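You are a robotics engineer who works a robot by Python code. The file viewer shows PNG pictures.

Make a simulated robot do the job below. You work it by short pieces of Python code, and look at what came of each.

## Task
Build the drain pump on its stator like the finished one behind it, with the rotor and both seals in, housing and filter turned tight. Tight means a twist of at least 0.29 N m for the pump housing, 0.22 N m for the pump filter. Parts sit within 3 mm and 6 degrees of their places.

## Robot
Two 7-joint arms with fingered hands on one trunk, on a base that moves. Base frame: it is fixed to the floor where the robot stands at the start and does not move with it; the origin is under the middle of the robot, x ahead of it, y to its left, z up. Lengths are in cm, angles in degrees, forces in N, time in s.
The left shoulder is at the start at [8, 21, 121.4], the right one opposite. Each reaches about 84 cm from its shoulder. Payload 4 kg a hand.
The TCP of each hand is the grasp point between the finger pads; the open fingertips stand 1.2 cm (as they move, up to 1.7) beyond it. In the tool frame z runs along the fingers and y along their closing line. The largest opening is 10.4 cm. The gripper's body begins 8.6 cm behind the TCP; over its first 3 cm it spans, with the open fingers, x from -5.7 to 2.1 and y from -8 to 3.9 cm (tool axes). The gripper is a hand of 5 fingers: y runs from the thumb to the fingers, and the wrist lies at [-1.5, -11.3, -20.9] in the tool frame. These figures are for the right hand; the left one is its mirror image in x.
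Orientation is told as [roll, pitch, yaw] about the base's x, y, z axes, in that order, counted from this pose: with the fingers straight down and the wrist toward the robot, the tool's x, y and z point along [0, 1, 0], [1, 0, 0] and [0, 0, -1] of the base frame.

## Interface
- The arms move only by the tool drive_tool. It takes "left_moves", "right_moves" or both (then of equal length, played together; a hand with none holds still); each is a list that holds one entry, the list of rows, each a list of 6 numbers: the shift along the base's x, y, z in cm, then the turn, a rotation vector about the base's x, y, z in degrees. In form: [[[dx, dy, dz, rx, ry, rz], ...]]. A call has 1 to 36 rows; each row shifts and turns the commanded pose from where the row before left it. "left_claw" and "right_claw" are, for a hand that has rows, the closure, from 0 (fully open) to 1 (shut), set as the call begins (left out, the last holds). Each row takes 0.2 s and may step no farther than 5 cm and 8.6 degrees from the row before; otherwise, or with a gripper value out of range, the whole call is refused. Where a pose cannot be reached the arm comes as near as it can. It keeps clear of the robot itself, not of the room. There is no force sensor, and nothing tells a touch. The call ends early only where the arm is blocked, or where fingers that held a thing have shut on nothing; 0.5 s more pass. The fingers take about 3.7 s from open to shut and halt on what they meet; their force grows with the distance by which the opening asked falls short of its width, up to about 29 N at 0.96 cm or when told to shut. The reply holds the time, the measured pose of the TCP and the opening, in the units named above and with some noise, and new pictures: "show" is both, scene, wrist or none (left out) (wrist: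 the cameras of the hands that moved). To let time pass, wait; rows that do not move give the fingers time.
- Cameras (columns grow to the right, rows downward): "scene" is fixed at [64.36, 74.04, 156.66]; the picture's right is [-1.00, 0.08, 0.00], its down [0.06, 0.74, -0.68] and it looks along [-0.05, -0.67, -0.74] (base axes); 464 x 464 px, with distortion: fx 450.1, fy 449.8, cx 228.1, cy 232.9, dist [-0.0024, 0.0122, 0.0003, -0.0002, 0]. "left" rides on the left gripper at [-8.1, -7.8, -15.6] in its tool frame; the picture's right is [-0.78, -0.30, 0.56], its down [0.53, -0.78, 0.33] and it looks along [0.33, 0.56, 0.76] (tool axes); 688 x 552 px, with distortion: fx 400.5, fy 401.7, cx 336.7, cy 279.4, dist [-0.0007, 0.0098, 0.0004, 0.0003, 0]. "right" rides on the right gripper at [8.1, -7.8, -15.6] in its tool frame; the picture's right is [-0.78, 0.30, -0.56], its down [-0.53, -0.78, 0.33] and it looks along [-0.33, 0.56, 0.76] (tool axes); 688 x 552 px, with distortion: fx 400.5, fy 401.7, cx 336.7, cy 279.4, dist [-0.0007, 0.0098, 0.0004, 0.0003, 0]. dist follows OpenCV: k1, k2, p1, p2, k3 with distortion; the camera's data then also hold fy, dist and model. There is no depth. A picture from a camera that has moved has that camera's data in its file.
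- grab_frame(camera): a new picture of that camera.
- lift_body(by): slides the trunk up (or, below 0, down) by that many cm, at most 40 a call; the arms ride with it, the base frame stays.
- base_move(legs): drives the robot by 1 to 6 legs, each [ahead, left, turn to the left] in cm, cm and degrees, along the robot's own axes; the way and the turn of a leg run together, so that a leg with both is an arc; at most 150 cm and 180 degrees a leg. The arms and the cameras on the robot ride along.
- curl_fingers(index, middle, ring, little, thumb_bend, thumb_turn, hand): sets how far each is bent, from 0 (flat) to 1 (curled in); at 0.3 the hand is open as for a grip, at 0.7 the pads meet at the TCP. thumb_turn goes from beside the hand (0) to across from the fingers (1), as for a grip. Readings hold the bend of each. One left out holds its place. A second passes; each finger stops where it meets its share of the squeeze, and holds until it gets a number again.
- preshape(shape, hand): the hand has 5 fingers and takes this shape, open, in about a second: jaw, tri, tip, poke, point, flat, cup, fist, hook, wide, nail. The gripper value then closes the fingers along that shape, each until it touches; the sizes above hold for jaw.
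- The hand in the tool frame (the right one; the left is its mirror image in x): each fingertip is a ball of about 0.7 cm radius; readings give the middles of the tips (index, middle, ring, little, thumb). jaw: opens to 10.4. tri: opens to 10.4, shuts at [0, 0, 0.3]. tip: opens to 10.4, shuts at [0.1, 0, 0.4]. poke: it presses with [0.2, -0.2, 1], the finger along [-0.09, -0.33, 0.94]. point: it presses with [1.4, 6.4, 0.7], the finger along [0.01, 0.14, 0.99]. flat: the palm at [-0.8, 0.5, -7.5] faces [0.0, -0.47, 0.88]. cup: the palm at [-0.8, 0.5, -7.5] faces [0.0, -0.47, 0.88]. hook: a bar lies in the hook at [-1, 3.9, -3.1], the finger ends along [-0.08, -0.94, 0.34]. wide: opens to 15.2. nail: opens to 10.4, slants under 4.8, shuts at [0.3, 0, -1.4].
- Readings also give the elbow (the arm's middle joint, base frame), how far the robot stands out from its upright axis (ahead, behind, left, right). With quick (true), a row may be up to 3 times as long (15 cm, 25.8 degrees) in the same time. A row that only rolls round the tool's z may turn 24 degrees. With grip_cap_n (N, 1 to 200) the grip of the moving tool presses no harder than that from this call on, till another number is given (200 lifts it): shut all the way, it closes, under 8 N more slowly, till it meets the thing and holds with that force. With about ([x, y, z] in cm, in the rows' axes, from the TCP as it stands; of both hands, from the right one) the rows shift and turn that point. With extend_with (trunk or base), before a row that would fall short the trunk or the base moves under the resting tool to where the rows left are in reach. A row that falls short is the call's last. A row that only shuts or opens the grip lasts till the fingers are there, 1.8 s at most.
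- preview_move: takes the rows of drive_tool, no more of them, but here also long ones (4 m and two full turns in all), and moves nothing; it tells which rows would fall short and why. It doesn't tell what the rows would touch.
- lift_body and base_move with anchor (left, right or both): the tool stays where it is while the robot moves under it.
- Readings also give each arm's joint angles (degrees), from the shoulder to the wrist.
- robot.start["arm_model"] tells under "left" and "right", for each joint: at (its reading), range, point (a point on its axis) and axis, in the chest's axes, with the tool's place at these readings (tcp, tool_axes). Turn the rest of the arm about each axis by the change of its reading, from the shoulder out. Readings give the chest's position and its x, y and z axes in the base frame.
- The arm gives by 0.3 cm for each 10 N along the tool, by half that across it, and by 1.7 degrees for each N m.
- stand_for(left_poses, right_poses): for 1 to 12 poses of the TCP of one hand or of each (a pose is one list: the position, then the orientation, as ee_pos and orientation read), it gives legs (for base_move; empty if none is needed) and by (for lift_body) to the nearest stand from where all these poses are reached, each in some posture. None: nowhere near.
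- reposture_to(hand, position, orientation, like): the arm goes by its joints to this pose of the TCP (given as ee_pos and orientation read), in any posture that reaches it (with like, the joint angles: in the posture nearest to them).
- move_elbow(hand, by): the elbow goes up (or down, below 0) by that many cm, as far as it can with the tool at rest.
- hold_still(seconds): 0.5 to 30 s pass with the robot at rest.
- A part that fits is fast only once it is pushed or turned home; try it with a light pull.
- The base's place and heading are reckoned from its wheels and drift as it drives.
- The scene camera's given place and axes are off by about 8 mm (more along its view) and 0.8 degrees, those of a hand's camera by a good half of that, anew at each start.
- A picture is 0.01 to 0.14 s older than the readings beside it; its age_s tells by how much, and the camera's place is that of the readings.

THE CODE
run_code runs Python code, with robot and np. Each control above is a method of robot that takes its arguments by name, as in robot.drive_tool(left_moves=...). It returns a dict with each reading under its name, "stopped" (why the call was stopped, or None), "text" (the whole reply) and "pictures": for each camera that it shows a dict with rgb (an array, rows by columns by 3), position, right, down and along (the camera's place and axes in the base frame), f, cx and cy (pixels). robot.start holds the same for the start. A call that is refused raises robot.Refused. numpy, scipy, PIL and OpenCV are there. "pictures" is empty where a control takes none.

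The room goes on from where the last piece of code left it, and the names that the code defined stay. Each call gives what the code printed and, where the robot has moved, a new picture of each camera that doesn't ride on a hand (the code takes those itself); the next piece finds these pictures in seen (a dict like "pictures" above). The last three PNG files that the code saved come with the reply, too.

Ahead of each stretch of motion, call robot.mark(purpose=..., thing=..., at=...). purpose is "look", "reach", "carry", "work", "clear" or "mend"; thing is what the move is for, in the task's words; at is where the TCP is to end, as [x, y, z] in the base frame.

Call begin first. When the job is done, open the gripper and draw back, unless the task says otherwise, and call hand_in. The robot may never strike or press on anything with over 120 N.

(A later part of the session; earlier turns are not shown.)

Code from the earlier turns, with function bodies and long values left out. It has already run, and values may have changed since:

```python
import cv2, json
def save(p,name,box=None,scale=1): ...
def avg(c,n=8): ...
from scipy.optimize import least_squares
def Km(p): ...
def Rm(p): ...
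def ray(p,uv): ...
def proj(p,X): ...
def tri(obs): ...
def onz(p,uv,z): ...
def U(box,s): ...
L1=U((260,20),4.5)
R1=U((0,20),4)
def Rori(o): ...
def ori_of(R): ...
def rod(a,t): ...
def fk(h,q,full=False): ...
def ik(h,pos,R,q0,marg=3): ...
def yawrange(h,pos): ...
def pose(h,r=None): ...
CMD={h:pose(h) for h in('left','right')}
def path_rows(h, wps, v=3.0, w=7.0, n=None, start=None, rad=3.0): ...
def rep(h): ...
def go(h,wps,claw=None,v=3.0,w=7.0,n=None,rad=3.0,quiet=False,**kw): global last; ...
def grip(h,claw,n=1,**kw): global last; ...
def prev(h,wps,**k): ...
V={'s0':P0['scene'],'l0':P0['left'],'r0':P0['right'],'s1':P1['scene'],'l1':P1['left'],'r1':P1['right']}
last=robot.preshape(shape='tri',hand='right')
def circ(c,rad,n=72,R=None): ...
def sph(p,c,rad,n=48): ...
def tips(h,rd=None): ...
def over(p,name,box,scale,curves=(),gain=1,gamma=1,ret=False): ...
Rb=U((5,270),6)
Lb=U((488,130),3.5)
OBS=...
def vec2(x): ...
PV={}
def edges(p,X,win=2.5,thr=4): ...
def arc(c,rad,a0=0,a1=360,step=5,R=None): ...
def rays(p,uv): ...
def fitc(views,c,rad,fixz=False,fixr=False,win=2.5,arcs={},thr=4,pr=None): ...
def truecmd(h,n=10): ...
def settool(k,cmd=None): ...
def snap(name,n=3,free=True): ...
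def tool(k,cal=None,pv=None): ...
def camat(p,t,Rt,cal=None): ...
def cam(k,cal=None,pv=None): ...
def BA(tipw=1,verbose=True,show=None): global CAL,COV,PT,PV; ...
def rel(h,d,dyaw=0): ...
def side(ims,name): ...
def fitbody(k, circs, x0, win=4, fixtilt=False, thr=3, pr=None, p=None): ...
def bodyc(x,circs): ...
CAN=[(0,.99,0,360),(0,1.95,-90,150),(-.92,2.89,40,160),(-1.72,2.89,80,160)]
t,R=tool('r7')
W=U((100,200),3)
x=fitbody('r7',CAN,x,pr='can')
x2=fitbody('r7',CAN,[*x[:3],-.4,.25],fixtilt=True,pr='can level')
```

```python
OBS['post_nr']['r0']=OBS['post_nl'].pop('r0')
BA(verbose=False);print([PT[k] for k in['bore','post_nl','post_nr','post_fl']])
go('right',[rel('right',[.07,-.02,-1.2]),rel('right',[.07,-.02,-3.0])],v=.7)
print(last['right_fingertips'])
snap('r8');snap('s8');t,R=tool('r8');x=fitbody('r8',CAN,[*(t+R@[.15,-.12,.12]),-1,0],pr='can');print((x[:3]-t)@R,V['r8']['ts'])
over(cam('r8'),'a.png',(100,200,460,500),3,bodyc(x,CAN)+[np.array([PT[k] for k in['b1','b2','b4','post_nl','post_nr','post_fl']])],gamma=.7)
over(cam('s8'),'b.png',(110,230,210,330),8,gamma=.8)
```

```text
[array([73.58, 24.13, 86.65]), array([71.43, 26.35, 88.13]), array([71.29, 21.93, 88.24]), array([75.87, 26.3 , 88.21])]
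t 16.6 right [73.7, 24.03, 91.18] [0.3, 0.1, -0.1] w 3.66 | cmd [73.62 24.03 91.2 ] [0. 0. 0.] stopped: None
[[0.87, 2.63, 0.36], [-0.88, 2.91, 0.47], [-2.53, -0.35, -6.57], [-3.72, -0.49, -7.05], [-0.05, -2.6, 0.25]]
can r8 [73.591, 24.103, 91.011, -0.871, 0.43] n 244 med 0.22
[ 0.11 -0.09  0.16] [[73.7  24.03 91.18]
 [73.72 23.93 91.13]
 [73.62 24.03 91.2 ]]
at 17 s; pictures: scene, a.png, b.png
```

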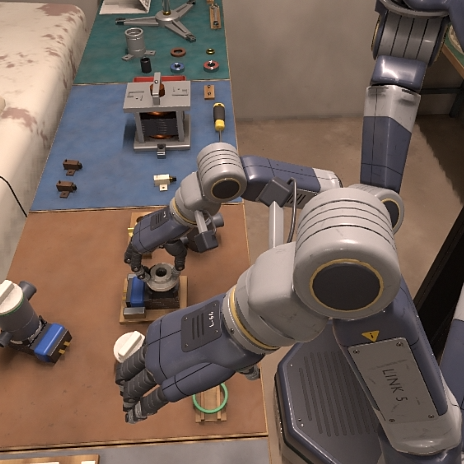

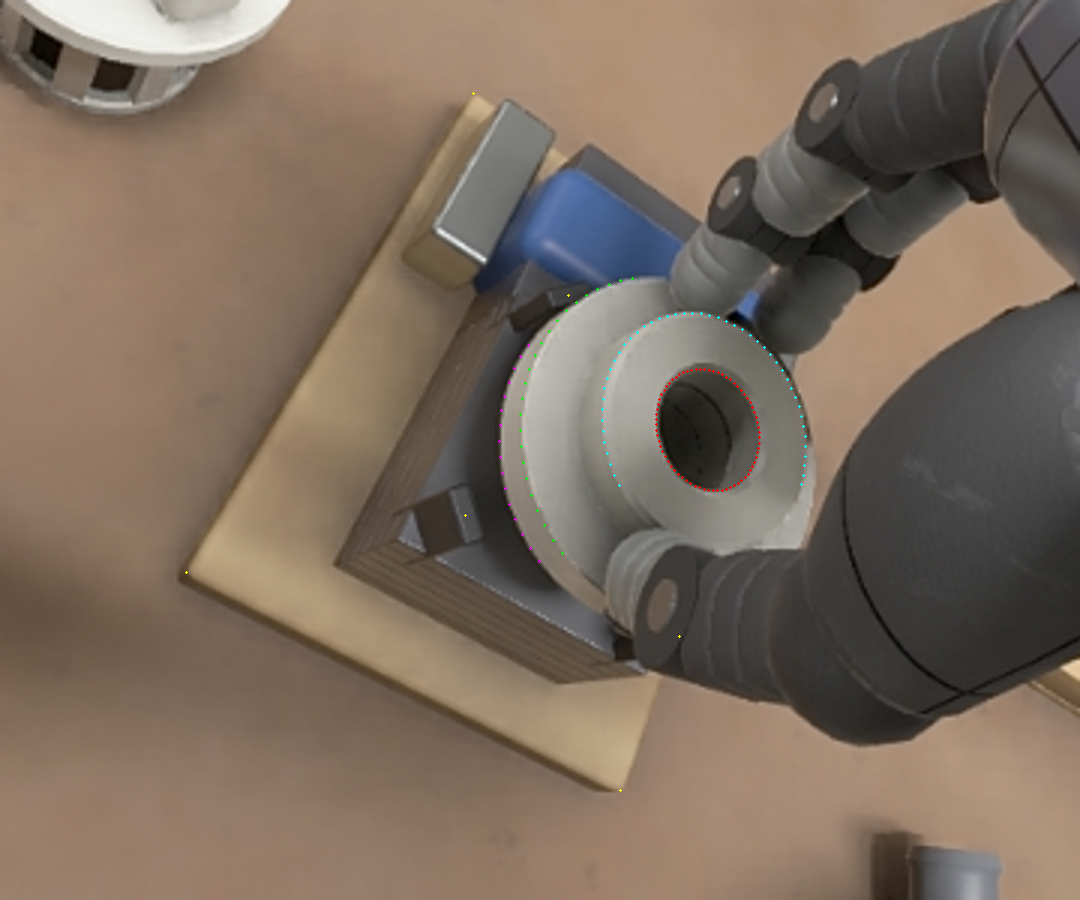

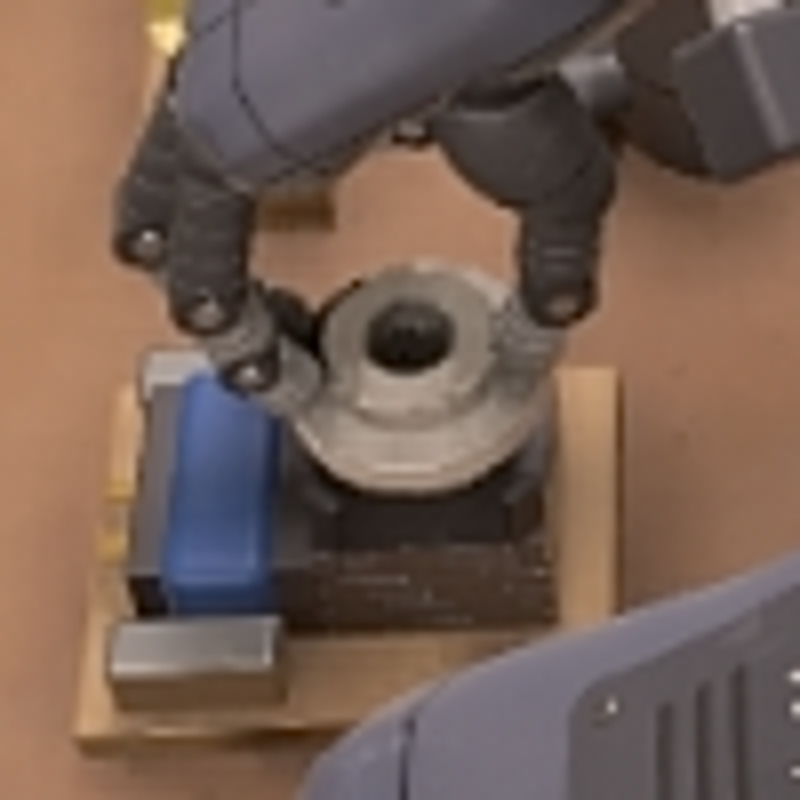

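```python
robot.mark(purpose='work',thing='rotor can (white)',at=[73.62,24.03,88.4])
go('right',[rel('right',[0,0,-3.05])],v=.6)
print(last['right_fingertips'])
snap('r9',free=False);snap('s9');t,R=tool('r9');x=fitbody('r9',CAN,[*(t+R@[.15,-.12,.12]),-1,0],pr='can');print((x[:3]-t)@R,V['r9']['ts'])
fitc(['s9','r9'],x[:3],.99,pr='both hole')
over(cam('r9'),'a.png',(100,200,460,500),3,bodyc(x,CAN)+[np.array([PT[k] for k in['b1','b2','b4','post_nl','post_nr','post_fl']])],gamma=.7)
over(cam('s9'),'b.png',(110,230,210,330),8,gamma=.8)
```

```text
t 18.2 right [73.57, 24.09, 88.8] [0.4, -0.4, -0.1] w 3.66 | cmd [73.62 24.03 88.15] [0. 0. 0.] stopped: None
[[0.87, 2.63, 0.36], [-0.88, 2.91, 0.47], [-2.53, -0.35, -6.57], [-3.72, -0.49, -7.05], [-0.05, -2.6, 0.25]]
can r9 [73.557, 24.204, 88.61, -1.258, -0.298] n 243 med 0.23
[ 0.12 -0.1   0.15] [[73.57 24.09 88.8 ]
 [73.73 24.08 88.72]]
both hole ['s9', 'r9'] [73.582, 24.169, 88.552, 0.993] n 141 med px 0.14
at 18 s; pictures: scene, a.png, b.png
```

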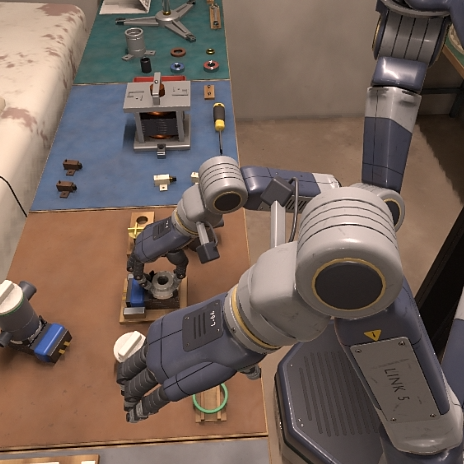

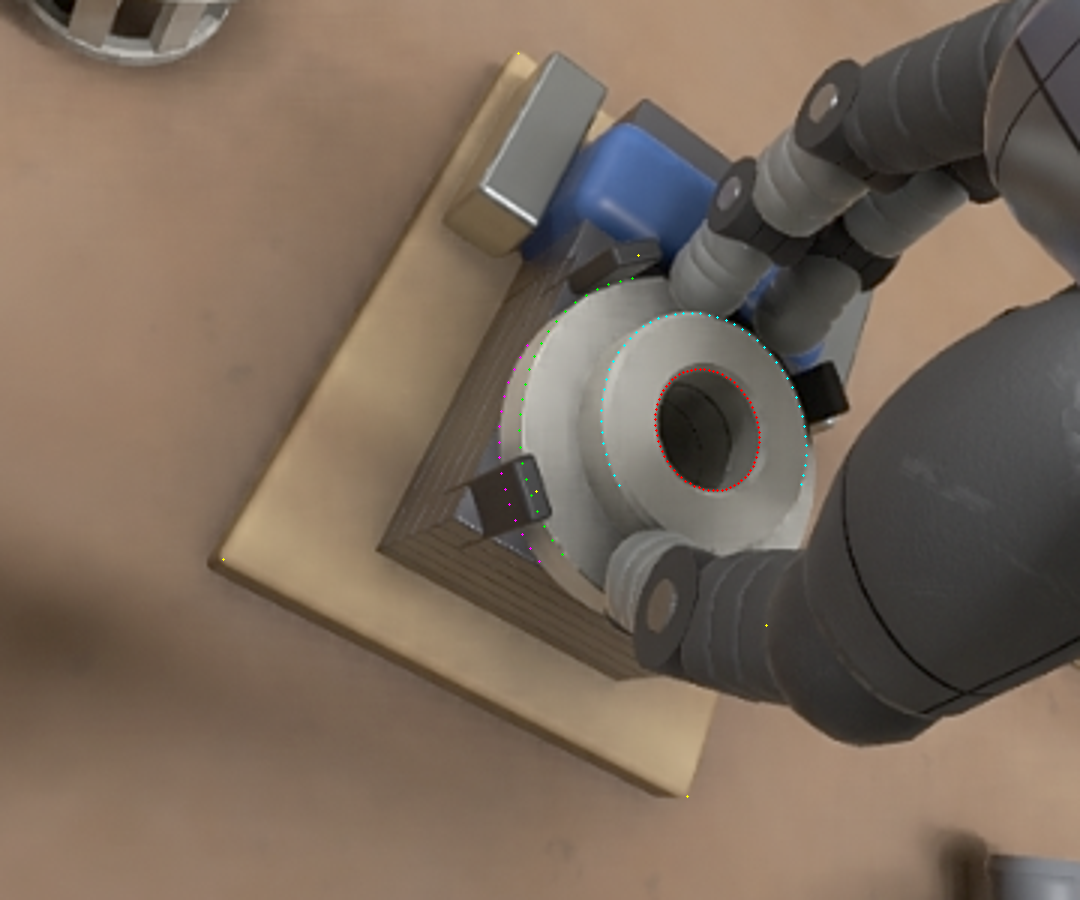

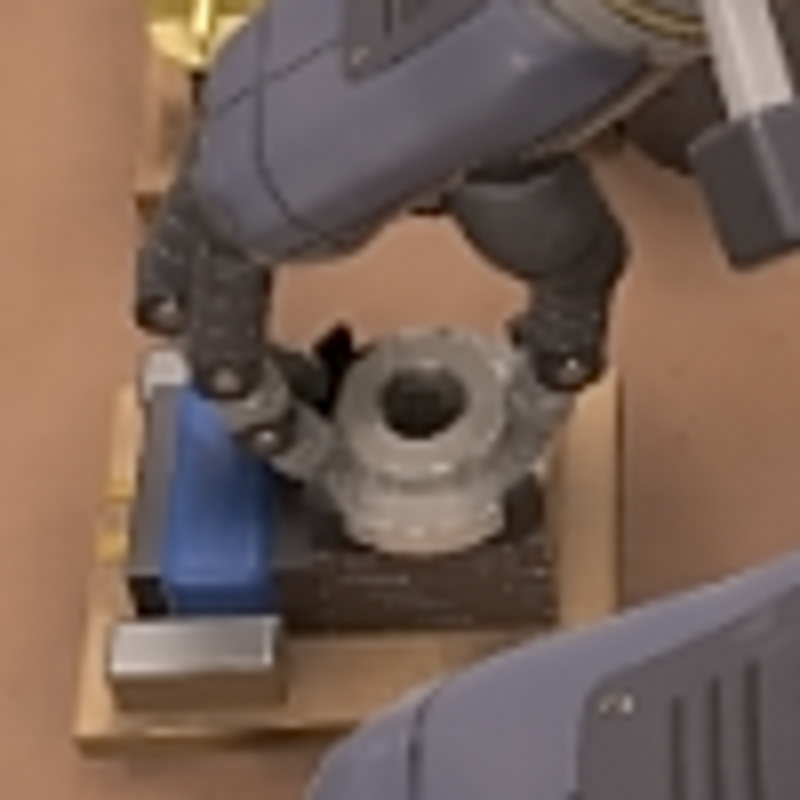

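```python
def flow(ka,kb,uvs,win=21):
    a=cv2.cvtColor(V[ka]['rgb'],cv2.COLOR_RGB2GRAY);b=cv2.cvtColor(V[kb]['rgb'],cv2.COLOR_RGB2GRAY)
    b=np.clip(b*(a.mean()/b.mean()),0,255).astype(np.uint8)
    p0=np.array(uvs,np.float32).reshape(-1,1,2);p1,st,err=cv2.calcOpticalFlowPyrLK(a,b,p0,None,winSize=(win,win),maxLevel=2)
    return (p1-p0)[:,0]
go('right',[rel('right',[0,0,.95])],n=3)
snap('r10',free=False);snap('s10');t,R=tool('r10');x=fitbody('r10',CAN,[*(t+R@[.15,-.12,.12]),-1,0],pr='can');print((x[:3]-t)@R,V['r10']['ts'])
fitc(['s9'],[73.58,24.17,88.5],.99,fixz=True,pr='s9');fitc(['s10'],[73.58,24.17,88.5],.99,fixz=True,pr='s10')
print(flow('r9','r10',[W(535,490),W(638,255),W(825,390),W(210,562),W(708,430)]))
side([over(cam(k),None,(200,240,400,440),3.5,[],ret=True,gamma=.7) for k in['r9','r10']],'a.png')
```

```text
t 19.2 right [73.68, 24.19, 89.2] [0.3, 0.0, 0.1] w 3.65 | cmd [73.62 24.03 89.1 ] [0. 0. 0.] stopped: None
can r10 [73.603, 24.262, 88.898, -1.33, 0.307] n 246 med 0.22
[ 0.12 -0.09  0.15] [[73.68 24.19 89.2 ]
 [73.71 24.09 88.89]]
s9 ['s9'] [73.649, 24.046, 88.5, 1.01] n 72 med px 0.12
s10 ['s10'] [73.677, 23.948, 88.5, 0.978] n 72 med px 0.21
[[-1.98  1.63]
 [-1.25  0.37]
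 [-1.67  1.19]
 [-0.36  0.13]
 [-0.24 -0.3 ]]
at 19 s; pictures: scene, a.png
```

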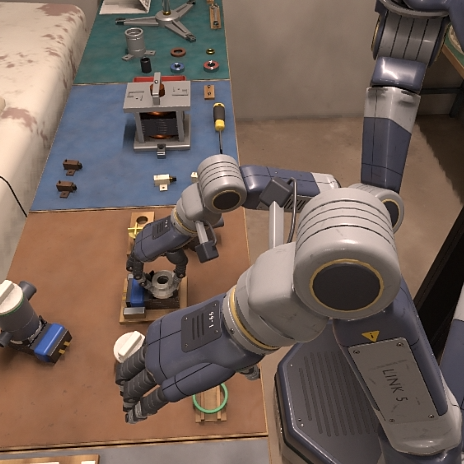

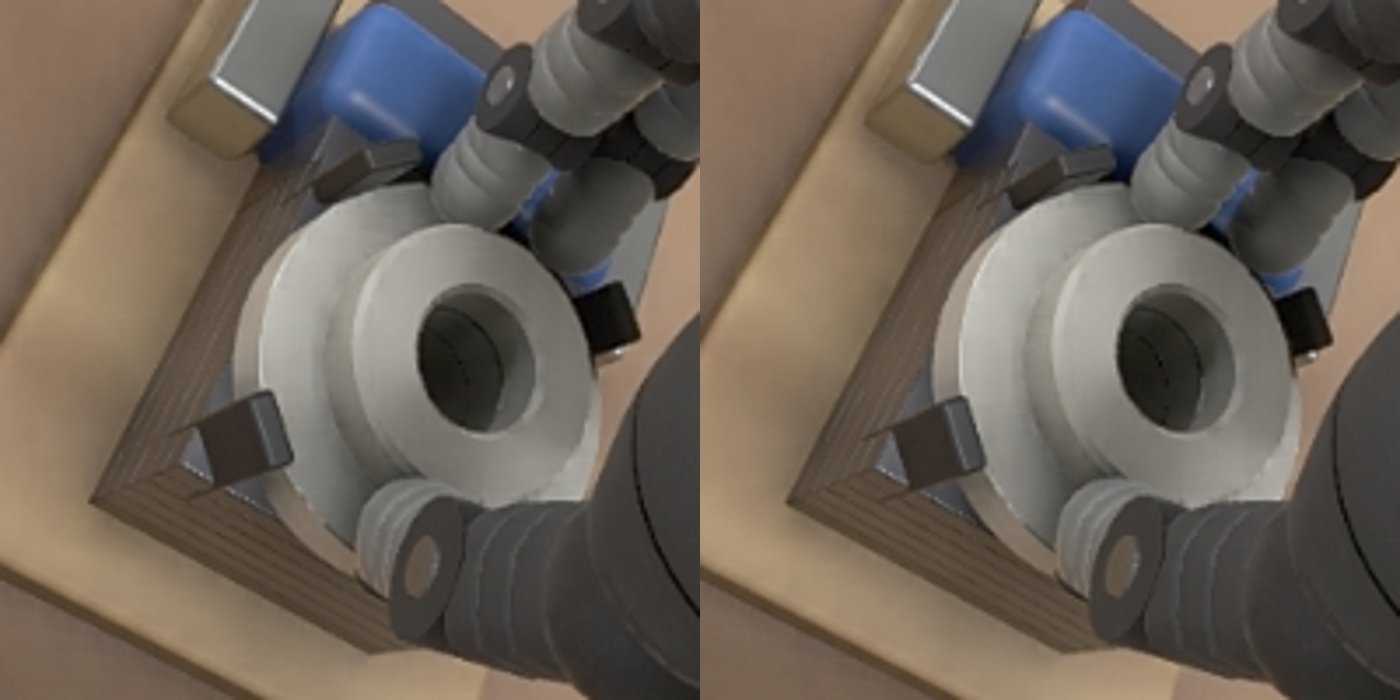

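```python
go('right',[rel('right',[0,0,.4])],n=2)
snap('r11',free=False);snap('s11');t,R=tool('r11');x=fitbody('r11',CAN,[*(t+R@[.15,-.12,.12]),-1,0],pr='can');print((x[:3]-t)@R,V['r11']['ts'])
fitc(['s11'],[73.58,24.0,88.5],.99,fixz=True,pr='s11')
print(flow('r9','r11',[W(535,490),W(638,255),W(825,390),W(210,562),W(708,430)]))
side([over(cam(k),None,(200,240,400,440),3.5,[],ret=True,gamma=.7) for k in['r9','r11']],'a.png')
```

```text
t 19.9 right [73.54, 24.19, 89.51] [0.3, 0.0, 0.1] w 3.65 | cmd [73.62 24.03 89.5 ] [0. 0. 0.] stopped: None
can r11 [73.508, 24.213, 89.316, -1.013, 0.157] n 253 med 0.22
[ 0.12 -0.1   0.14] [[73.54 24.19 89.51]
 [73.67 23.99 89.41]]
s11 ['s11'] [73.778, 23.553, 88.5, 1.02] n 72 med px 0.11
[[-1.74  9.58]
 [-0.46 -0.42]
 [-6.39  2.61]
 [-2.17  0.92]
 [-0.04  0.16]]
at 20 s; pictures: scene, a.png
```

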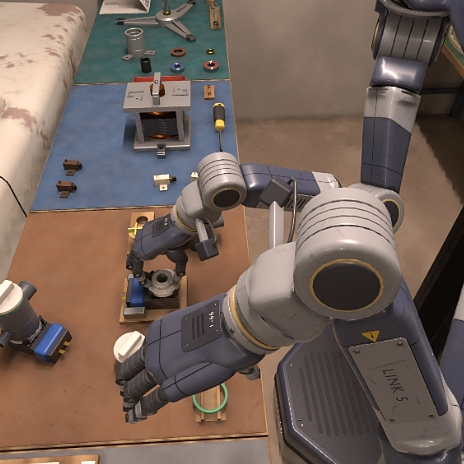

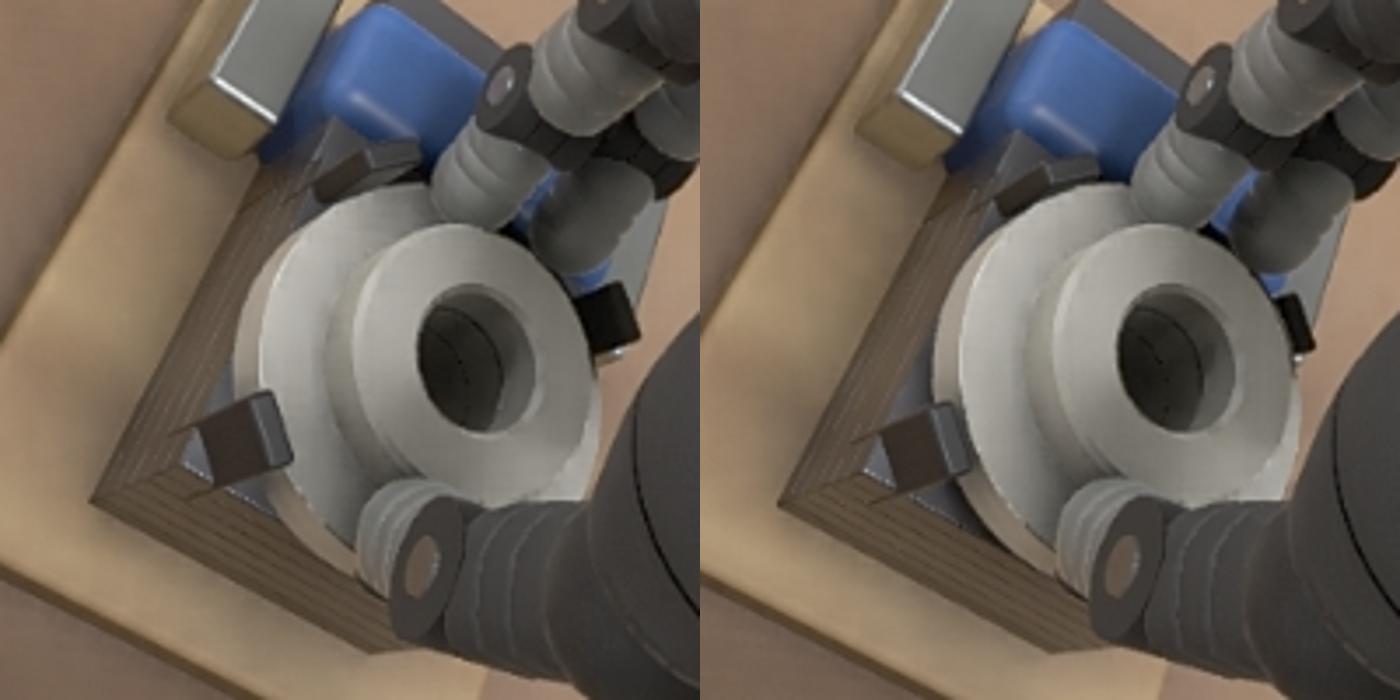

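```python
over(cam('r9'),'a.png',(215,260,395,440),6,gamma=.55)
over(cam('r7'),'b.png',(185,285,335,435),7,gamma=.55)
side([over(cam('r2'),None,(20,0,140,60),6,gamma=.55,ret=True),over(cam('r1'),None,(130,145,200,205),9,gamma=.55,ret=True)],'c.png')
```

```text
at 20 s; pictures: a.png, b.png, c.png
```

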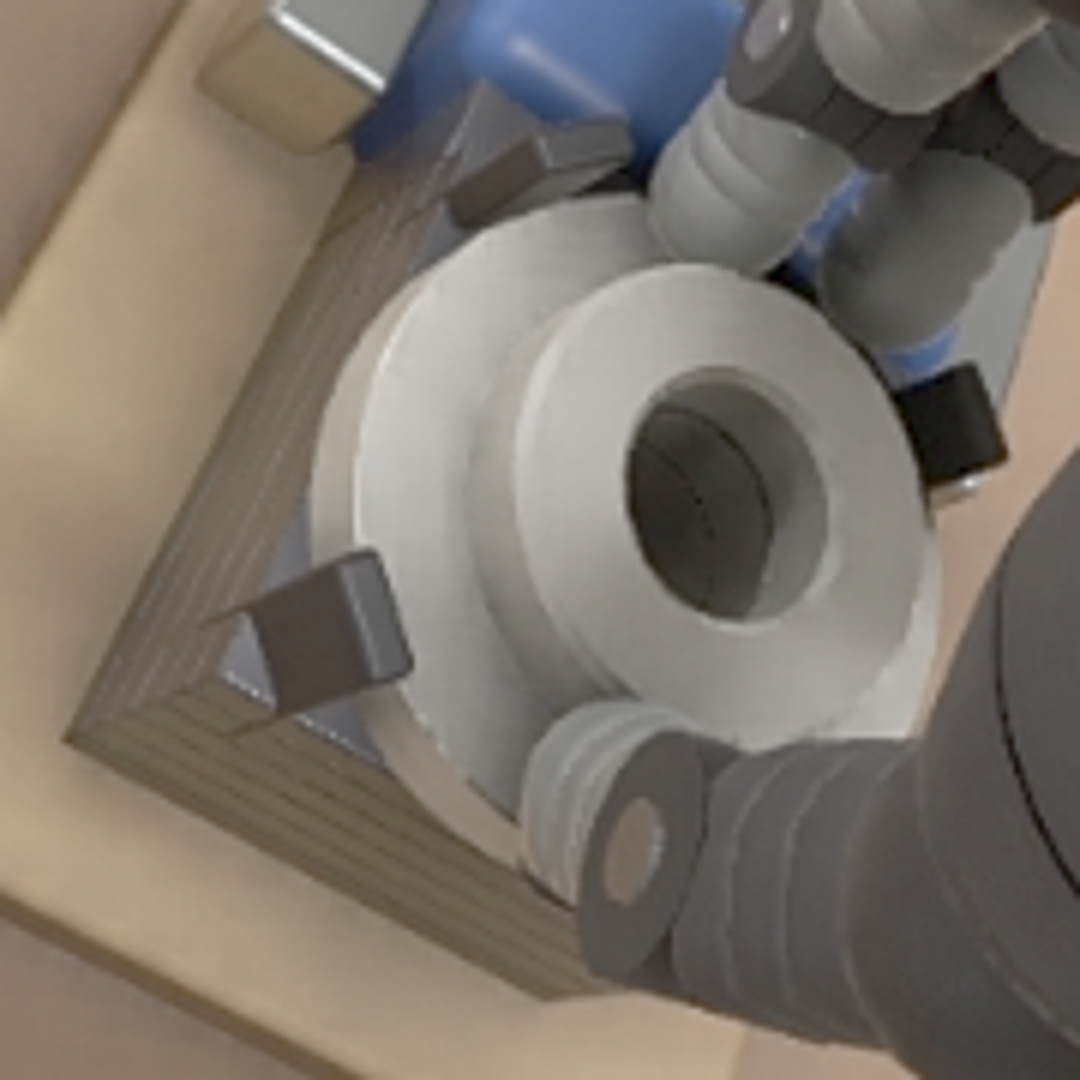

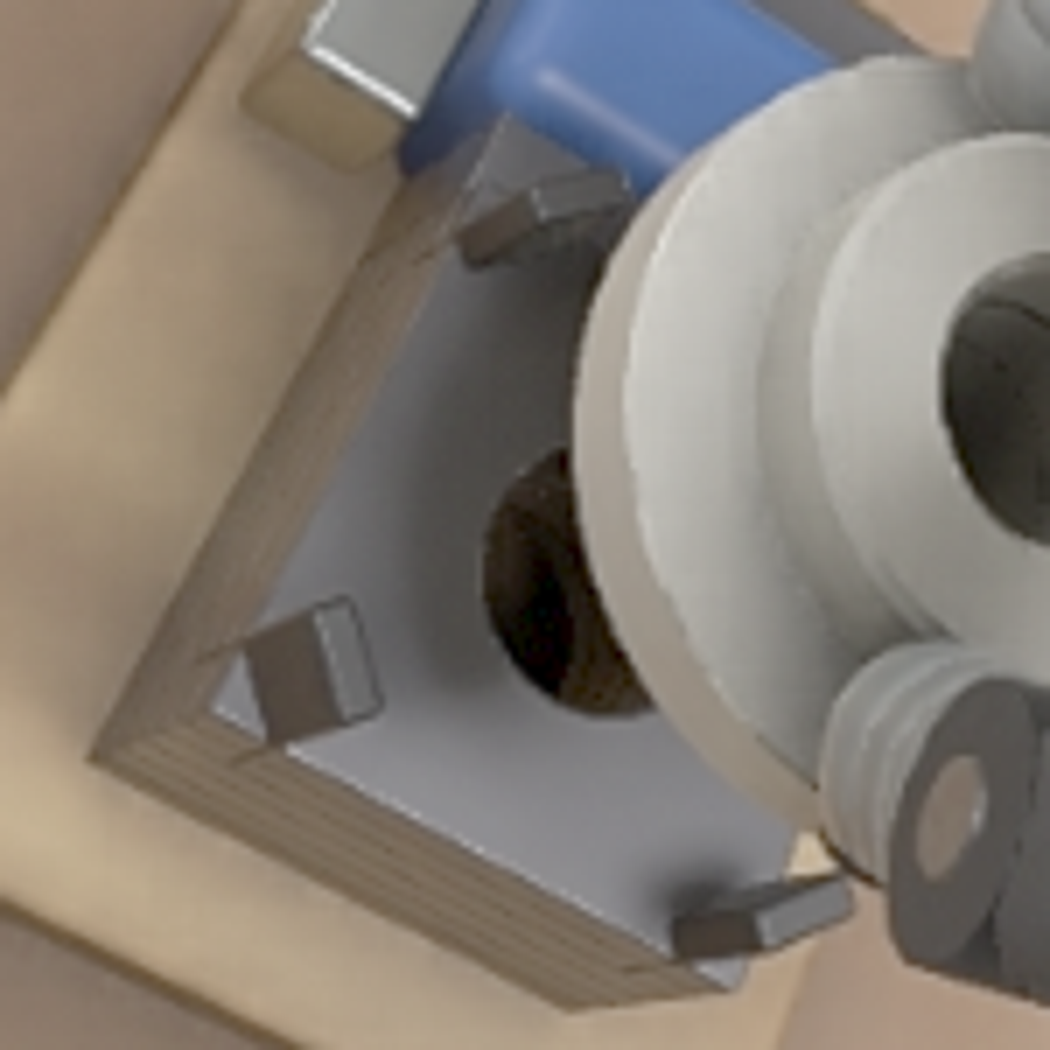

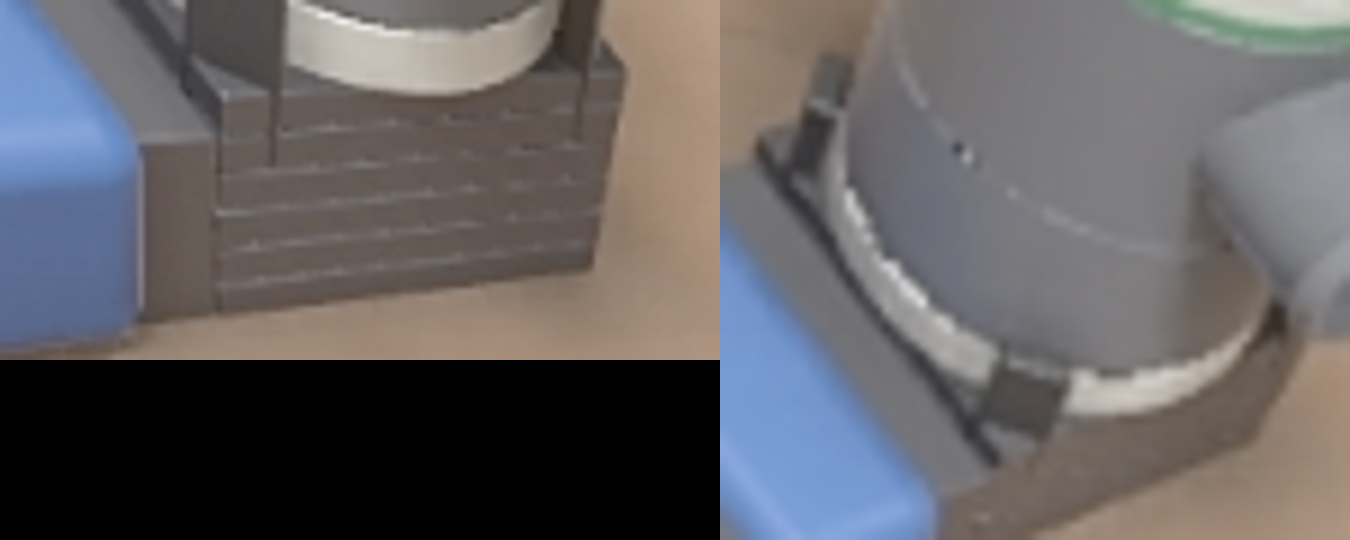

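```python
W9=U((215,260),6);W7=U((185,285),7)
OBS['st_nl']={'r9':W9(220,675),'r7':W7(209,708),'r1':Rb(258,645),'r8':W(396,540)}
OBS['sb_nl']={'r9':W9(64,741),'r7':W7(88,762),'r1':Rb(254,676),'r8':W(334,566),'l0':L1(752,842)}
OBS['sb_nr']={'r9':W9(543,1001),'r7':W7(573,1011),'r1':Rb(572,822),'r0':R1(94,491),'r8':W(559,683),'l0':L1(912,736)}
OBS['st_nr']={'r7':W7(733,992),'r1':Rb(594,805)}
OBS['post_nl'].update(r9=W9(380,613),r7=W7(349,658),r8=W(467,514));OBS['post_fl'].update(r9=W9(583,143),r7=W7(581,196));OBS['post_nr']['r7']=W7(803,909)
OBS['blk']={'r9':W9(380,88),'r7':W7(413,114),'r1':Rb(489,308),'r8':W(484,263),'l1':Lb(688,150)}
OBS['blk2']={'r9':W9(275,12),'r7':W7(309,45),'r1':Rb(419,268),'r8':W(435,231),'l1':Lb(583,62)}
BA(show=['bore','post_nl','post_nr','post_fl','st_nl','st_nr','sb_nl','sb_nr','can','rotor'])
x=fitbody('r9',CAN,[73.56,24.2,88.6,-1,0],pr='can')
fitc(['s9','r9'],x[:3],.99,pr='both hole')
fitc(['r9'],[73.57,24.15,86.8],2.89,fixz=True,arcs={'r9':[(70,108),(155,182)]},pr='fl bottom')
fitc(['r9'],[73.57,24.15,86.8],2.89,fixz=True,fixr=True,arcs={'r9':[(70,108),(155,182)]},pr='fl bottom')
b=fitc(['r7'],PT['bore'],1.235,fixz=True,fixr=True,arcs={'r7':[(70,210)]},thr=2,pr='bore r7')
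```

```text
l0 rms 0.35 [-0.03  0.05 -0.03  0.   -0.01 -0.  ] [('sb_nl', array([-0.1,  1. ]))]
l1 rms 10.40 [-0.01  0.01  0.05 -0.01  0.01 -0.  ] [('b4', array([-0.9, -0.2])), ('blk', array([ 9.2, -7.2])), ('blk2', array([27.5, 25. ]))]
r0 rms 0.25 [ 0.03 -0.04  0.03  0.01 -0.   -0.01] []
r1 rms 0.67 [-0.01 -0.06  0.02  0.01  0.02 -0.11] [('blk', array([ 4.3, -1.4]))]
r2 rms 0.24 [ 0.   -0.01  0.01 -0.01 -0.    0.01] []
r3 rms 0.22 [-0.01  0.1   0.02 -0.01 -0.02  0.03] []
r7 rms 0.27 [ 0.04  0.02 -0.02 -0.   -0.    0.01] []
r8 rms 0.31 [-0.    0.05  0.05  0.01  0.01  0.01] []
r9 rms 0.53 [ 0.02 -0.06 -0.08 -0.02  0.01  0.02] [('blk', array([-1.7,  0.5]))]
s0 rms 0.31  [('w1', array([-1. ,  0.2]))]
{'scene': array([-0.76,  0.21,  1.14, -0.71, -0.24,  0.06]), 'left': array([-0.21,  0.48,  0.55,  0.15,  0.22,  0.22]), 'right': array([-0.26,  0.34, -0.45, -0.33,  0.04,  0.07]), 'base': array([ 0.  , -0.03, -0.04])}
sd [0.09 0.1  0.14 0.19 0.15 0.13 0.07 0.07 0.12 0.13 0.14 0.12]
bore [73.61 24.15 86.64]
post_nl [71.49 26.39 88.14]
post_nr [71.34 21.95 88.21]
post_fl [75.93 26.32 88.19]
st_nl [71.05 26.84 86.53]
st_nr [70.9  21.53 86.54]
sb_nl [71.01 26.85 83.17]
sb_nr [70.91 21.53 83.14]
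can [79.1   4.06 87.56]
rotor [79.28 11.04 88.82]
can r9 [73.596, 24.148, 88.536, -1.265, -0.255] n 243 med 0.23
both hole ['s9', 'r9'] [73.596, 24.137, 88.524, 0.99] n 141 med px 0.14
fl bottom ['r9'] [73.572, 24.159, 86.8, 2.866] n 14 med px 0.10
fl bottom ['r9'] [73.591, 24.131, 86.8, 2.89] n 14 med px 0.09
bore r7 ['r7'] [73.62, 24.116, 86.644, 1.235] n 28 med px 0.10
at 20 s; pictures: none, as the robot has not moved
```

```python
del OBS['blk']['l1'],OBS['blk2']['l1'];BA(show=['bore','st_nl','st_nr','sb_nl','post_nl'])
G2=U((20,0),6);G1=U((130,145),9)
ob=[('r2',G2(222,100),(1,1,1)),('r2',G2(622,70),(-1,1,1)),('r2',G2(216,313),(1,1,0)),('r2',G2(591,269),(-1,1,0)),('r1',G1(280,462),(1,1,1)),('r1',G1(40,134),(1,-1,1)),('r1',G1(530,442),(-1,1,0))]
def f(x): return np.concatenate([proj(cam(k),x[:3]+vec2([0,0,x[3]])@(np.array(c)*[2.655,2.655,x[4]]))[0]-uv for k,uv,c in ob])
so=least_squares(f,[97,30,82.3,155,3.45]);FM=so.x;print(FM,so.fun)
zt=FM[2]+FM[4]
for uv in(G2(425,95),G2(432,39)):
    o,d=ray(cam('r2'),uv);ts=np.linspace(10,60,50001);Xs=o+ts[:,None]*d;i=np.argmax(np.linalg.norm(Xs[:,:2]-FM[:2],axis=1)<2.89);print(Xs[i],Xs[i,2]-zt)
ftop=fitc(['r1','l0'],[FM[0],FM[1],zt+9.9],2.9,win=4,pr='finished filter disc');print(ftop[2]-zt)
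side([over(cam('r2'),None,(20,0,140,60),6,[circ([*FM[:2],zt+d],2.89) for d in(0,.8)],gamma=.55,ret=True),over(cam('r1'),None,(125,85,225,205),6,[circ([*FM[:2],zt+d],2.89) for d in(0,.8)]+[circ(ftop[:3],ftop[3])],gamma=.55,ret=True)],'c.png')
```

```text
l0 rms 0.29 [-0.05  0.03  0.01 -0.   -0.01 -0.  ] []
l1 rms 0.16 [ 0.03  0.01 -0.02 -0.    0.   -0.  ] []
r0 rms 0.24 [ 0.05 -0.03  0.01  0.01 -0.   -0.01] []
r1 rms 0.23 [-0.05 -0.07  0.03  0.01  0.01 -0.07] []
r2 rms 0.24 [-0.    0.02  0.   -0.01  0.    0.01] []
r3 rms 0.21 [-0.01  0.14  0.01 -0.01 -0.02  0.04] []
r7 rms 0.18 [ 0.03 -0.   -0.04  0.01  0.01  0.02] []
r8 rms 0.19 [-0.01  0.02  0.04  0.01  0.01 -0.01] []
r9 rms 0.22 [ 0.01 -0.09 -0.04 -0.02 -0.01  0.  ] []
s0 rms 0.27  []
{'scene': array([-0.78,  0.14,  1.05, -0.77, -0.23,  0.04]), 'left': array([-0.16,  0.46,  0.63,  0.13,  0.13,  0.24]), 'right': array([-0.24,  0.39, -0.43, -0.26, -0.01,  0.1 ]), 'base': array([-0.04, -0.06, -0.04])}
sd [0.09 0.1  0.13 0.18 0.15 0.13 0.07 0.07 0.11 0.13 0.14 0.12]
bore [73.59 24.16 86.64]
st_nl [70.99 26.83 86.65]
st_nr [70.86 21.53 86.58]
sb_nl [70.96 26.84 83.28]
post_nl [71.42 26.38 88.25]
[ 97.94  30.47  82.09 156.2    3.43] [-0.33 -0.13  0.39  0.28 -0.03  0.28 -0.16 -0.2   0.36 -0.4  -0.35  0.2   0.26 -0.18]
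[96.53 27.94 85.62] 0.10023231181473591
[96.54 27.93 86.46] 0.9414861818180356
finished filter disc ['r1', 'l0'] [98.172, 30.49, 95.29, 2.903] n 123 med px 0.11
9.769153527238487
at 20 s; pictures: c.png
```

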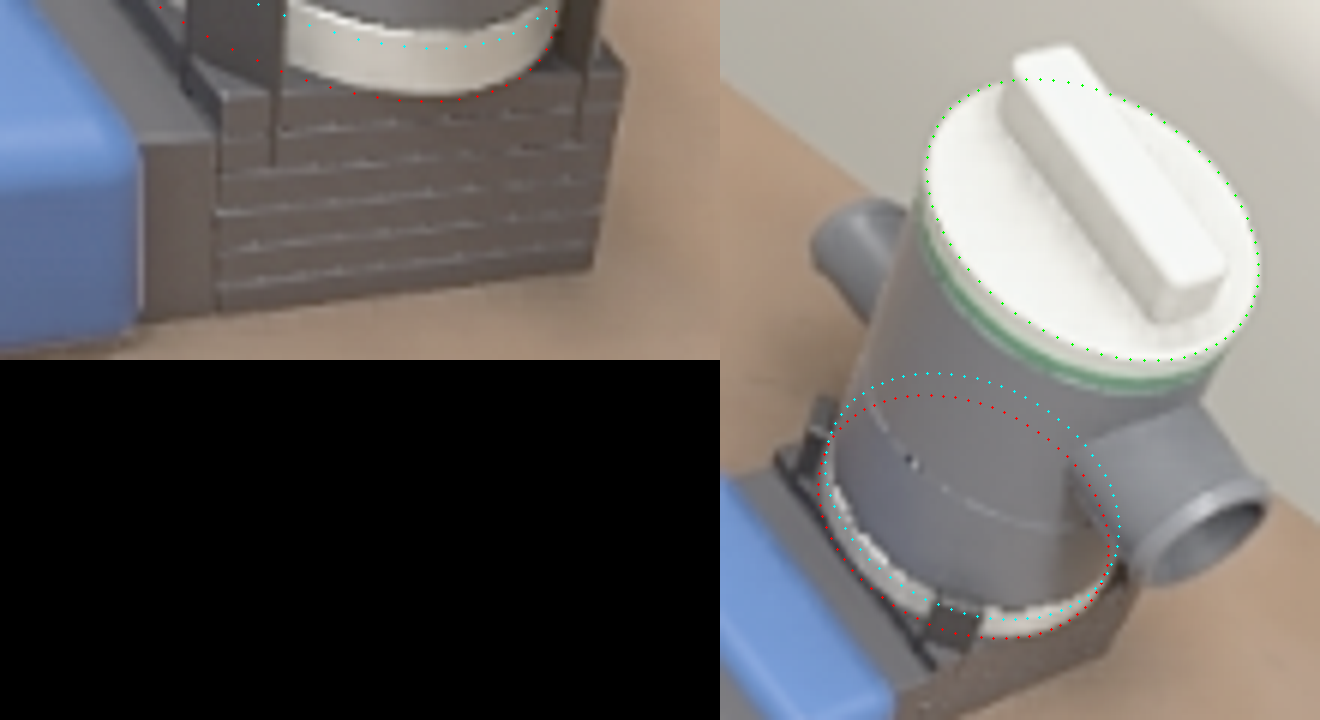

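```python
def line3(k,uva,uvb,z,n=25):
    p=cam(k);X=np.linspace(onz(p,uva,z),onz(p,uvb,z),n)
    for it in range(2):
        e=edges(p,X,1.5,2);Y=np.array([onz(p,u,z) for u in e]);m=np.median(Y,0);vx,vy,x0,y0=cv2.fitLine(Y[:,:2].astype(np.float32),cv2.DIST_HUBER,.01,1e-4,1e-4).ravel();d=np.array([vx,vy,0]);m=np.array([x0,y0,z])
        X=m+np.outer((X-m)@d,d)
    return X
zb=83.22;zp=88.22
SM={'near':line3('r9',W9(85,753),W9(520,988),zb),'left':line3('r9',W9(78,712),W9(340,200),zb),
'bnear':line3('r9',W(230,580),W(640,788),82.25),'bleft':line3('r9',W(222,538),W(480,100),82.25),
'post1':line3('r9',W9(381,562),W9(410,645),zp,10),'post2':line3('r9',W9(380,684),W9(405,677),zp,5),'post3':line3('r9',W9(348,554),W9(368,548),zp,5),
'blk1':line3('r9',W(566,62),W(600,86),PT['blk'][2],8),'bright':line3('r9',W(690,785),W(713,705),zb,12)}
def track(k,M,win=4,pr=True,rs=.05):
    PV.setdefault(k,np.zeros(6))
    for it in range(4):
        p=cam(k);E=[]
        for X in M.values():
            e=edges(p,X,max(1.3,win/(1+it)),2)
            if len(e):E.append((X[[0,-1]],cv2.undistortPoints(e[:,None,:],Km(p),np.array(p['dist'],float))[:,0]))
        def f(x):
            q=cam(k,None,{k:x});o=[]
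            for X,e in E:
                c=(X-q['position'])@q['R'];nn=np.cross(c[0],c[1]);nn/=np.linalg.norm(nn[:2]);o.append((e@nn[:2]+nn[2])*400/.5)
            return np.concatenate(o+[x/[.3,.3,.3,rs,rs,rs]])
        so=least_squares(f,PV[k],loss='cauchy',f_scale=1);PV[k]=so.x
    t,R=tool(k)
    if pr:print(k,'tool',t.round(3).tolist(),ori_of(R),'corr',PV[k],'n',len(so.fun),'med %.2f'%(np.median(abs(so.fun))*.5))
    return t,R
for k,c in zip(['r7','r8','r9','r10','r11'],[94.2,91.2,88.15,89.1,89.5]):
    t,R=track(k,SM);x=fitbody(k,CAN,[*(t+R@[.12,-.1,.14]),-1,0]);print('   cmd',c,'diff %.2f'%(t[2]-c),'can',x)
```

```text
numpy/_core/fromnumeric.py:3860: RuntimeWarning: Mean of empty slice.
  return _methods._mean(a, axis=axis, dtype=dtype,
numpy/_core/_methods.py:144: RuntimeWarning: invalid value encountered in scalar divide
  ret = ret.dtype.type(ret / rcount)
Traceback (most recent call last):
  File "code27", line 10, in <module>
    'bnear':line3('r9',W(230,580),W(640,788),82.25),'bleft':line3('r9',W(222,538),W(480,100),82.25),
                                                            ~~~~~^^^^^^^^^^^^^^^^^^^^^^^^^^^^^^^^^^
  File "code27", line 5, in line3
    e=edges(p,X,1.5,2);Y=np.array([onz(p,u,z) for u in e]);m=np.median(Y,0);vx,vy,x0,y0=cv2.fitLine(Y[:,:2].astype(np.float32),cv2.DIST_HUBER,.01,1e-4,1e-4).ravel();d=np.array([vx,vy,0]);m=np.array([x0,y0,z])
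                                                                                                    ~^^^^^^
IndexError: too many indices for array: array is 1-dimensional, but 2 were indexed
at 20 s; pictures: none, as the robot has not moved
```

```python
def mk(k,defs):
    M={}
    for n,a in defs.items():
        try:M[n]=line3(k,*a)
        except Exception as e:print('no',n)
    return M
SM=mk('r9',{'near':(W9(85,753),W9(520,988),zb),'left':(W9(78,712),W9(340,200),zb),
'bnear':(W(230,580),W(640,788),82.25),
'post1':(W9(381,562),W9(410,645),zp,10),'post2':(W9(380,684),W9(405,677),zp,5),'post3':(W9(348,554),W9(368,548),zp,5),
'blk1':(W(566,60),W(600,84),PT['blk'][2],8),'bright':(W(690,785),W(713,705),zb,12)})
def track(k,M,win=4,pr=True,rs=.05):
    PV.setdefault(k,np.zeros(6))
    for it in range(4):
        p=cam(k);E=[]
        for X in M.values():
            e=edges(p,X,max(1.3,win/(1+it)),2)
            if len(e):E.append((X[[0,-1]],cv2.undistortPoints(e[:,None,:],Km(p),np.array(p['dist'],float))[:,0]))
        def f(x):
            q=cam(k,None,{k:x});o=[]
            for X,e in E:
                c=(X-q['position'])@q['R'];nn=np.cross(c[0],c[1]);nn/=np.linalg.norm(nn[:2]);o.append((e@nn[:2]+nn[2])*400/.5)
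            return np.concatenate(o+[x/[.3,.3,.3,rs,rs,rs]])
        so=least_squares(f,PV[k],loss='cauchy',f_scale=1);PV[k]=so.x
    t,R=tool(k)
    if pr:print(k,'tool',t.round(3).tolist(),ori_of(R),'corr',PV[k],'n',len(so.fun),'med %.2f'%(np.median(abs(so.fun))*.5))
    return t,R
for k,c in zip(['r7','r8','r9','r10','r11'],[94.2,91.2,88.15,89.1,89.5]):
    t,R=track(k,SM,2.5);x=fitbody(k,CAN,[*(t+R@[.12,-.1,.14]),-1,0]);print('   cmd',c,'diff %.2f'%(t[2]-c),'can',x)
over(cam('r11'),'a.png',(100,200,460,500),3,list(SM.values()),gamma=.7)
```

```text
r7 tool [73.632, 23.956, 94.313] [ 0.84  0.43 -0.1 ] corr [ 0.1  -0.12 -0.01  0.63  0.43  0.01] n 121 med 0.10
   cmd 94.2 diff 0.11 can [73.55 24.04 94.13 -0.81  0.67]
r8 tool [73.666, 23.944, 91.175] [ 0.69  0.14 -0.01] corr [-0.01 -0.05  0.    0.4   0.03  0.02] n 121 med 0.10
   cmd 91.2 diff -0.03 can [73.59 24.04 91.   -0.4   0.46]
r9 tool [73.66, 24.0, 88.719] [ 0.4  -0.45 -0.07] corr [ 0.01 -0.09 -0.04 -0.   -0.    0.  ] n 121 med 0.10
   cmd 88.15 diff 0.57 can [73.58 24.1  88.55 -1.18 -0.31]
r10 tool [73.667, 24.042, 88.981] [0.31 0.03 0.01] corr [-0.03 -0.1  -0.06 -0.01 -0.   -0.02] n 121 med 0.10
   cmd 89.1 diff -0.12 can [73.58 24.15 88.81 -1.26  0.3 ]
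r11 tool [73.648, 24.039, 89.405] [0.28 0.01 0.  ] corr [ 0.04 -0.05 -0.05  0.    0.   -0.03] n 110 med 0.10
   cmd 89.5 diff -0.09 can [73.56 24.14 89.24 -0.96  0.15]
at 20 s; pictures: a.png
```

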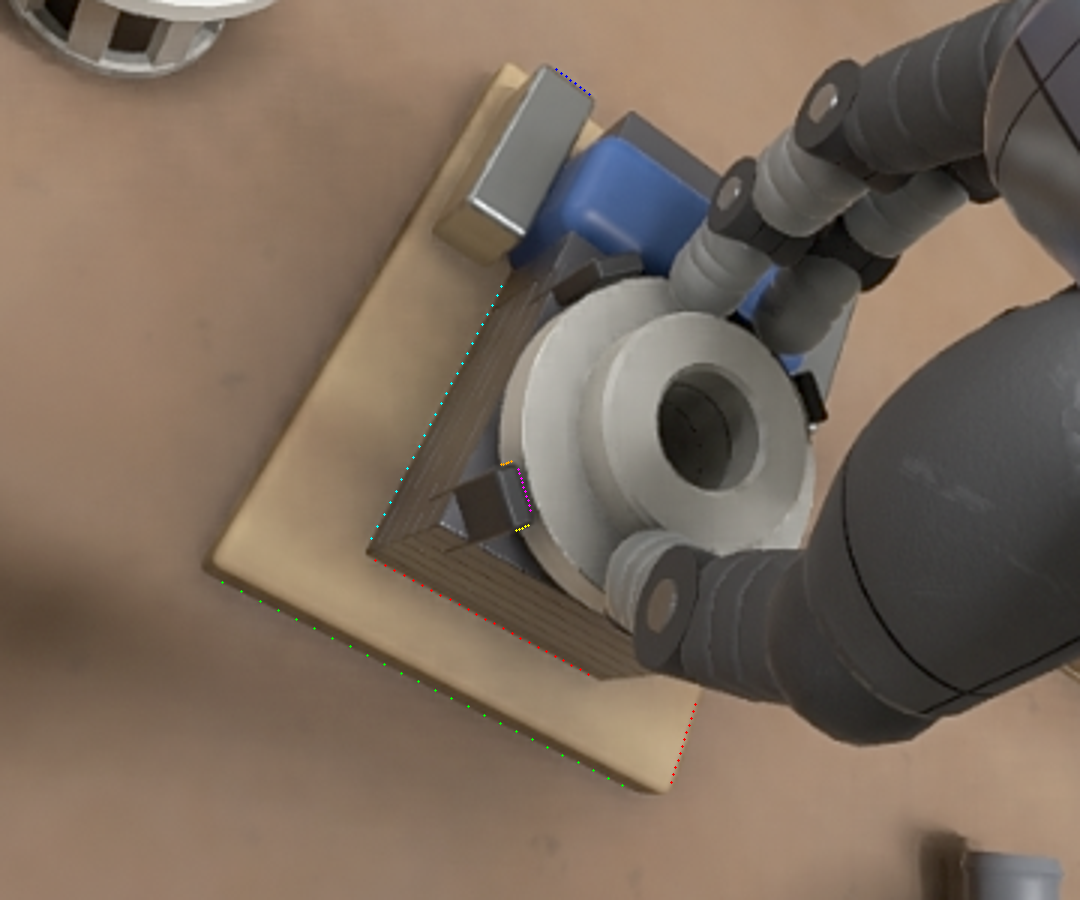

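```python
BA(verbose=False)
def track(k,M,win=3,pr=True,rs=.04):
    PV.setdefault(k,np.zeros(6))
    for it in range(4):
        p=cam(k);E=[]
        for X in M.values():
            e=edges(p,X,max(1.3,win/(1+it)),2)
            if len(e):E.append((X[[0,-1]],cv2.undistortPoints(e[:,None,:],Km(p),np.array(p['dist'],float))[:,0]))
        def f(x):
            q=cam(k,None,{k:x});o=[]
            for X,e in E:
                c=(X-q['position'])@q['R'];nn=np.cross(c[0],c[1]);nn/=np.linalg.norm(nn[:2]);d=(e@nn[:2]+nn[2])*400/.5
                o.append(np.sign(d)*np.sqrt(np.log1p(d*d))*np.sqrt(4/max(len(e),6)))
            return np.concatenate(o+[x/[.2,.2,.2,rs,rs,rs]])
        so=least_squares(f,PV[k]);PV[k]=so.x
    t,R=tool(k)
    if pr:print(k,'tool',t.round(3).tolist(),ori_of(R),'corr',PV[k],'n',len(so.fun))
    return t,R
def cancheck(k):
    snap(k,free=False);t,R=track(k,SM);x=fitbody(k,CAN,[*(t+R@[.12,-.1,.14]),-1,0]);print('   diff %.2f'%(t[2]-CMD['right'][0][2]),'can',x,(x[:3]-t)@R)
robot.mark(purpose='work',thing='rotor can (white)',at=[73.62,24.03,88.6])
go('right',[([73.62,24.03,92.8],[0,0,0])],v=1.5)
go('right',[([73.62,24.03,89.0],[0,0,0]),([73.62,24.03,87.4],[0,.5,0])],v=.8,rad=.1)
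cancheck('r12');snap('s12');fitc(['s12'],[73.58,24.1,88.5],.99,fixz=True,pr='s12');fitc(['s9'],[73.58,24.1,88.5],.99,fixz=True,pr='s9')
side([over(cam(k),None,(200,240,400,440),3.5,[],ret=True,gamma=.7) for k in['r9','r12']],'a.png')
```

```text
t 21.2 right [73.61, 24.08, 92.74] [0.3, 0.0, 0.1] w 3.68 | cmd [73.62 24.03 92.8 ] [0. 0. 0.] stopped: None
t 23.2 right [73.73, 24.1, 88.67] [0.4, -0.7, -0.2] w 3.74 | cmd [73.62 24.03 87.4 ] [0.  0.5 0. ] stopped: None
r12 tool [73.691, 24.063, 88.642] [ 0.42 -0.71 -0.17] corr [-0.09 -0.01  0.02 -0.    0.   -0.  ] n 121
   diff 1.24 can [73.54 24.15 88.56 -1.17 -0.18] [ 0.08 -0.16  0.08]
s12 ['s12'] [73.609, 24.133, 88.5, 1.005] n 72 med px 0.22
s9 ['s9'] [73.657, 24.075, 88.5, 1.011] n 72 med px 0.12
at 23 s; pictures: scene, a.png
```

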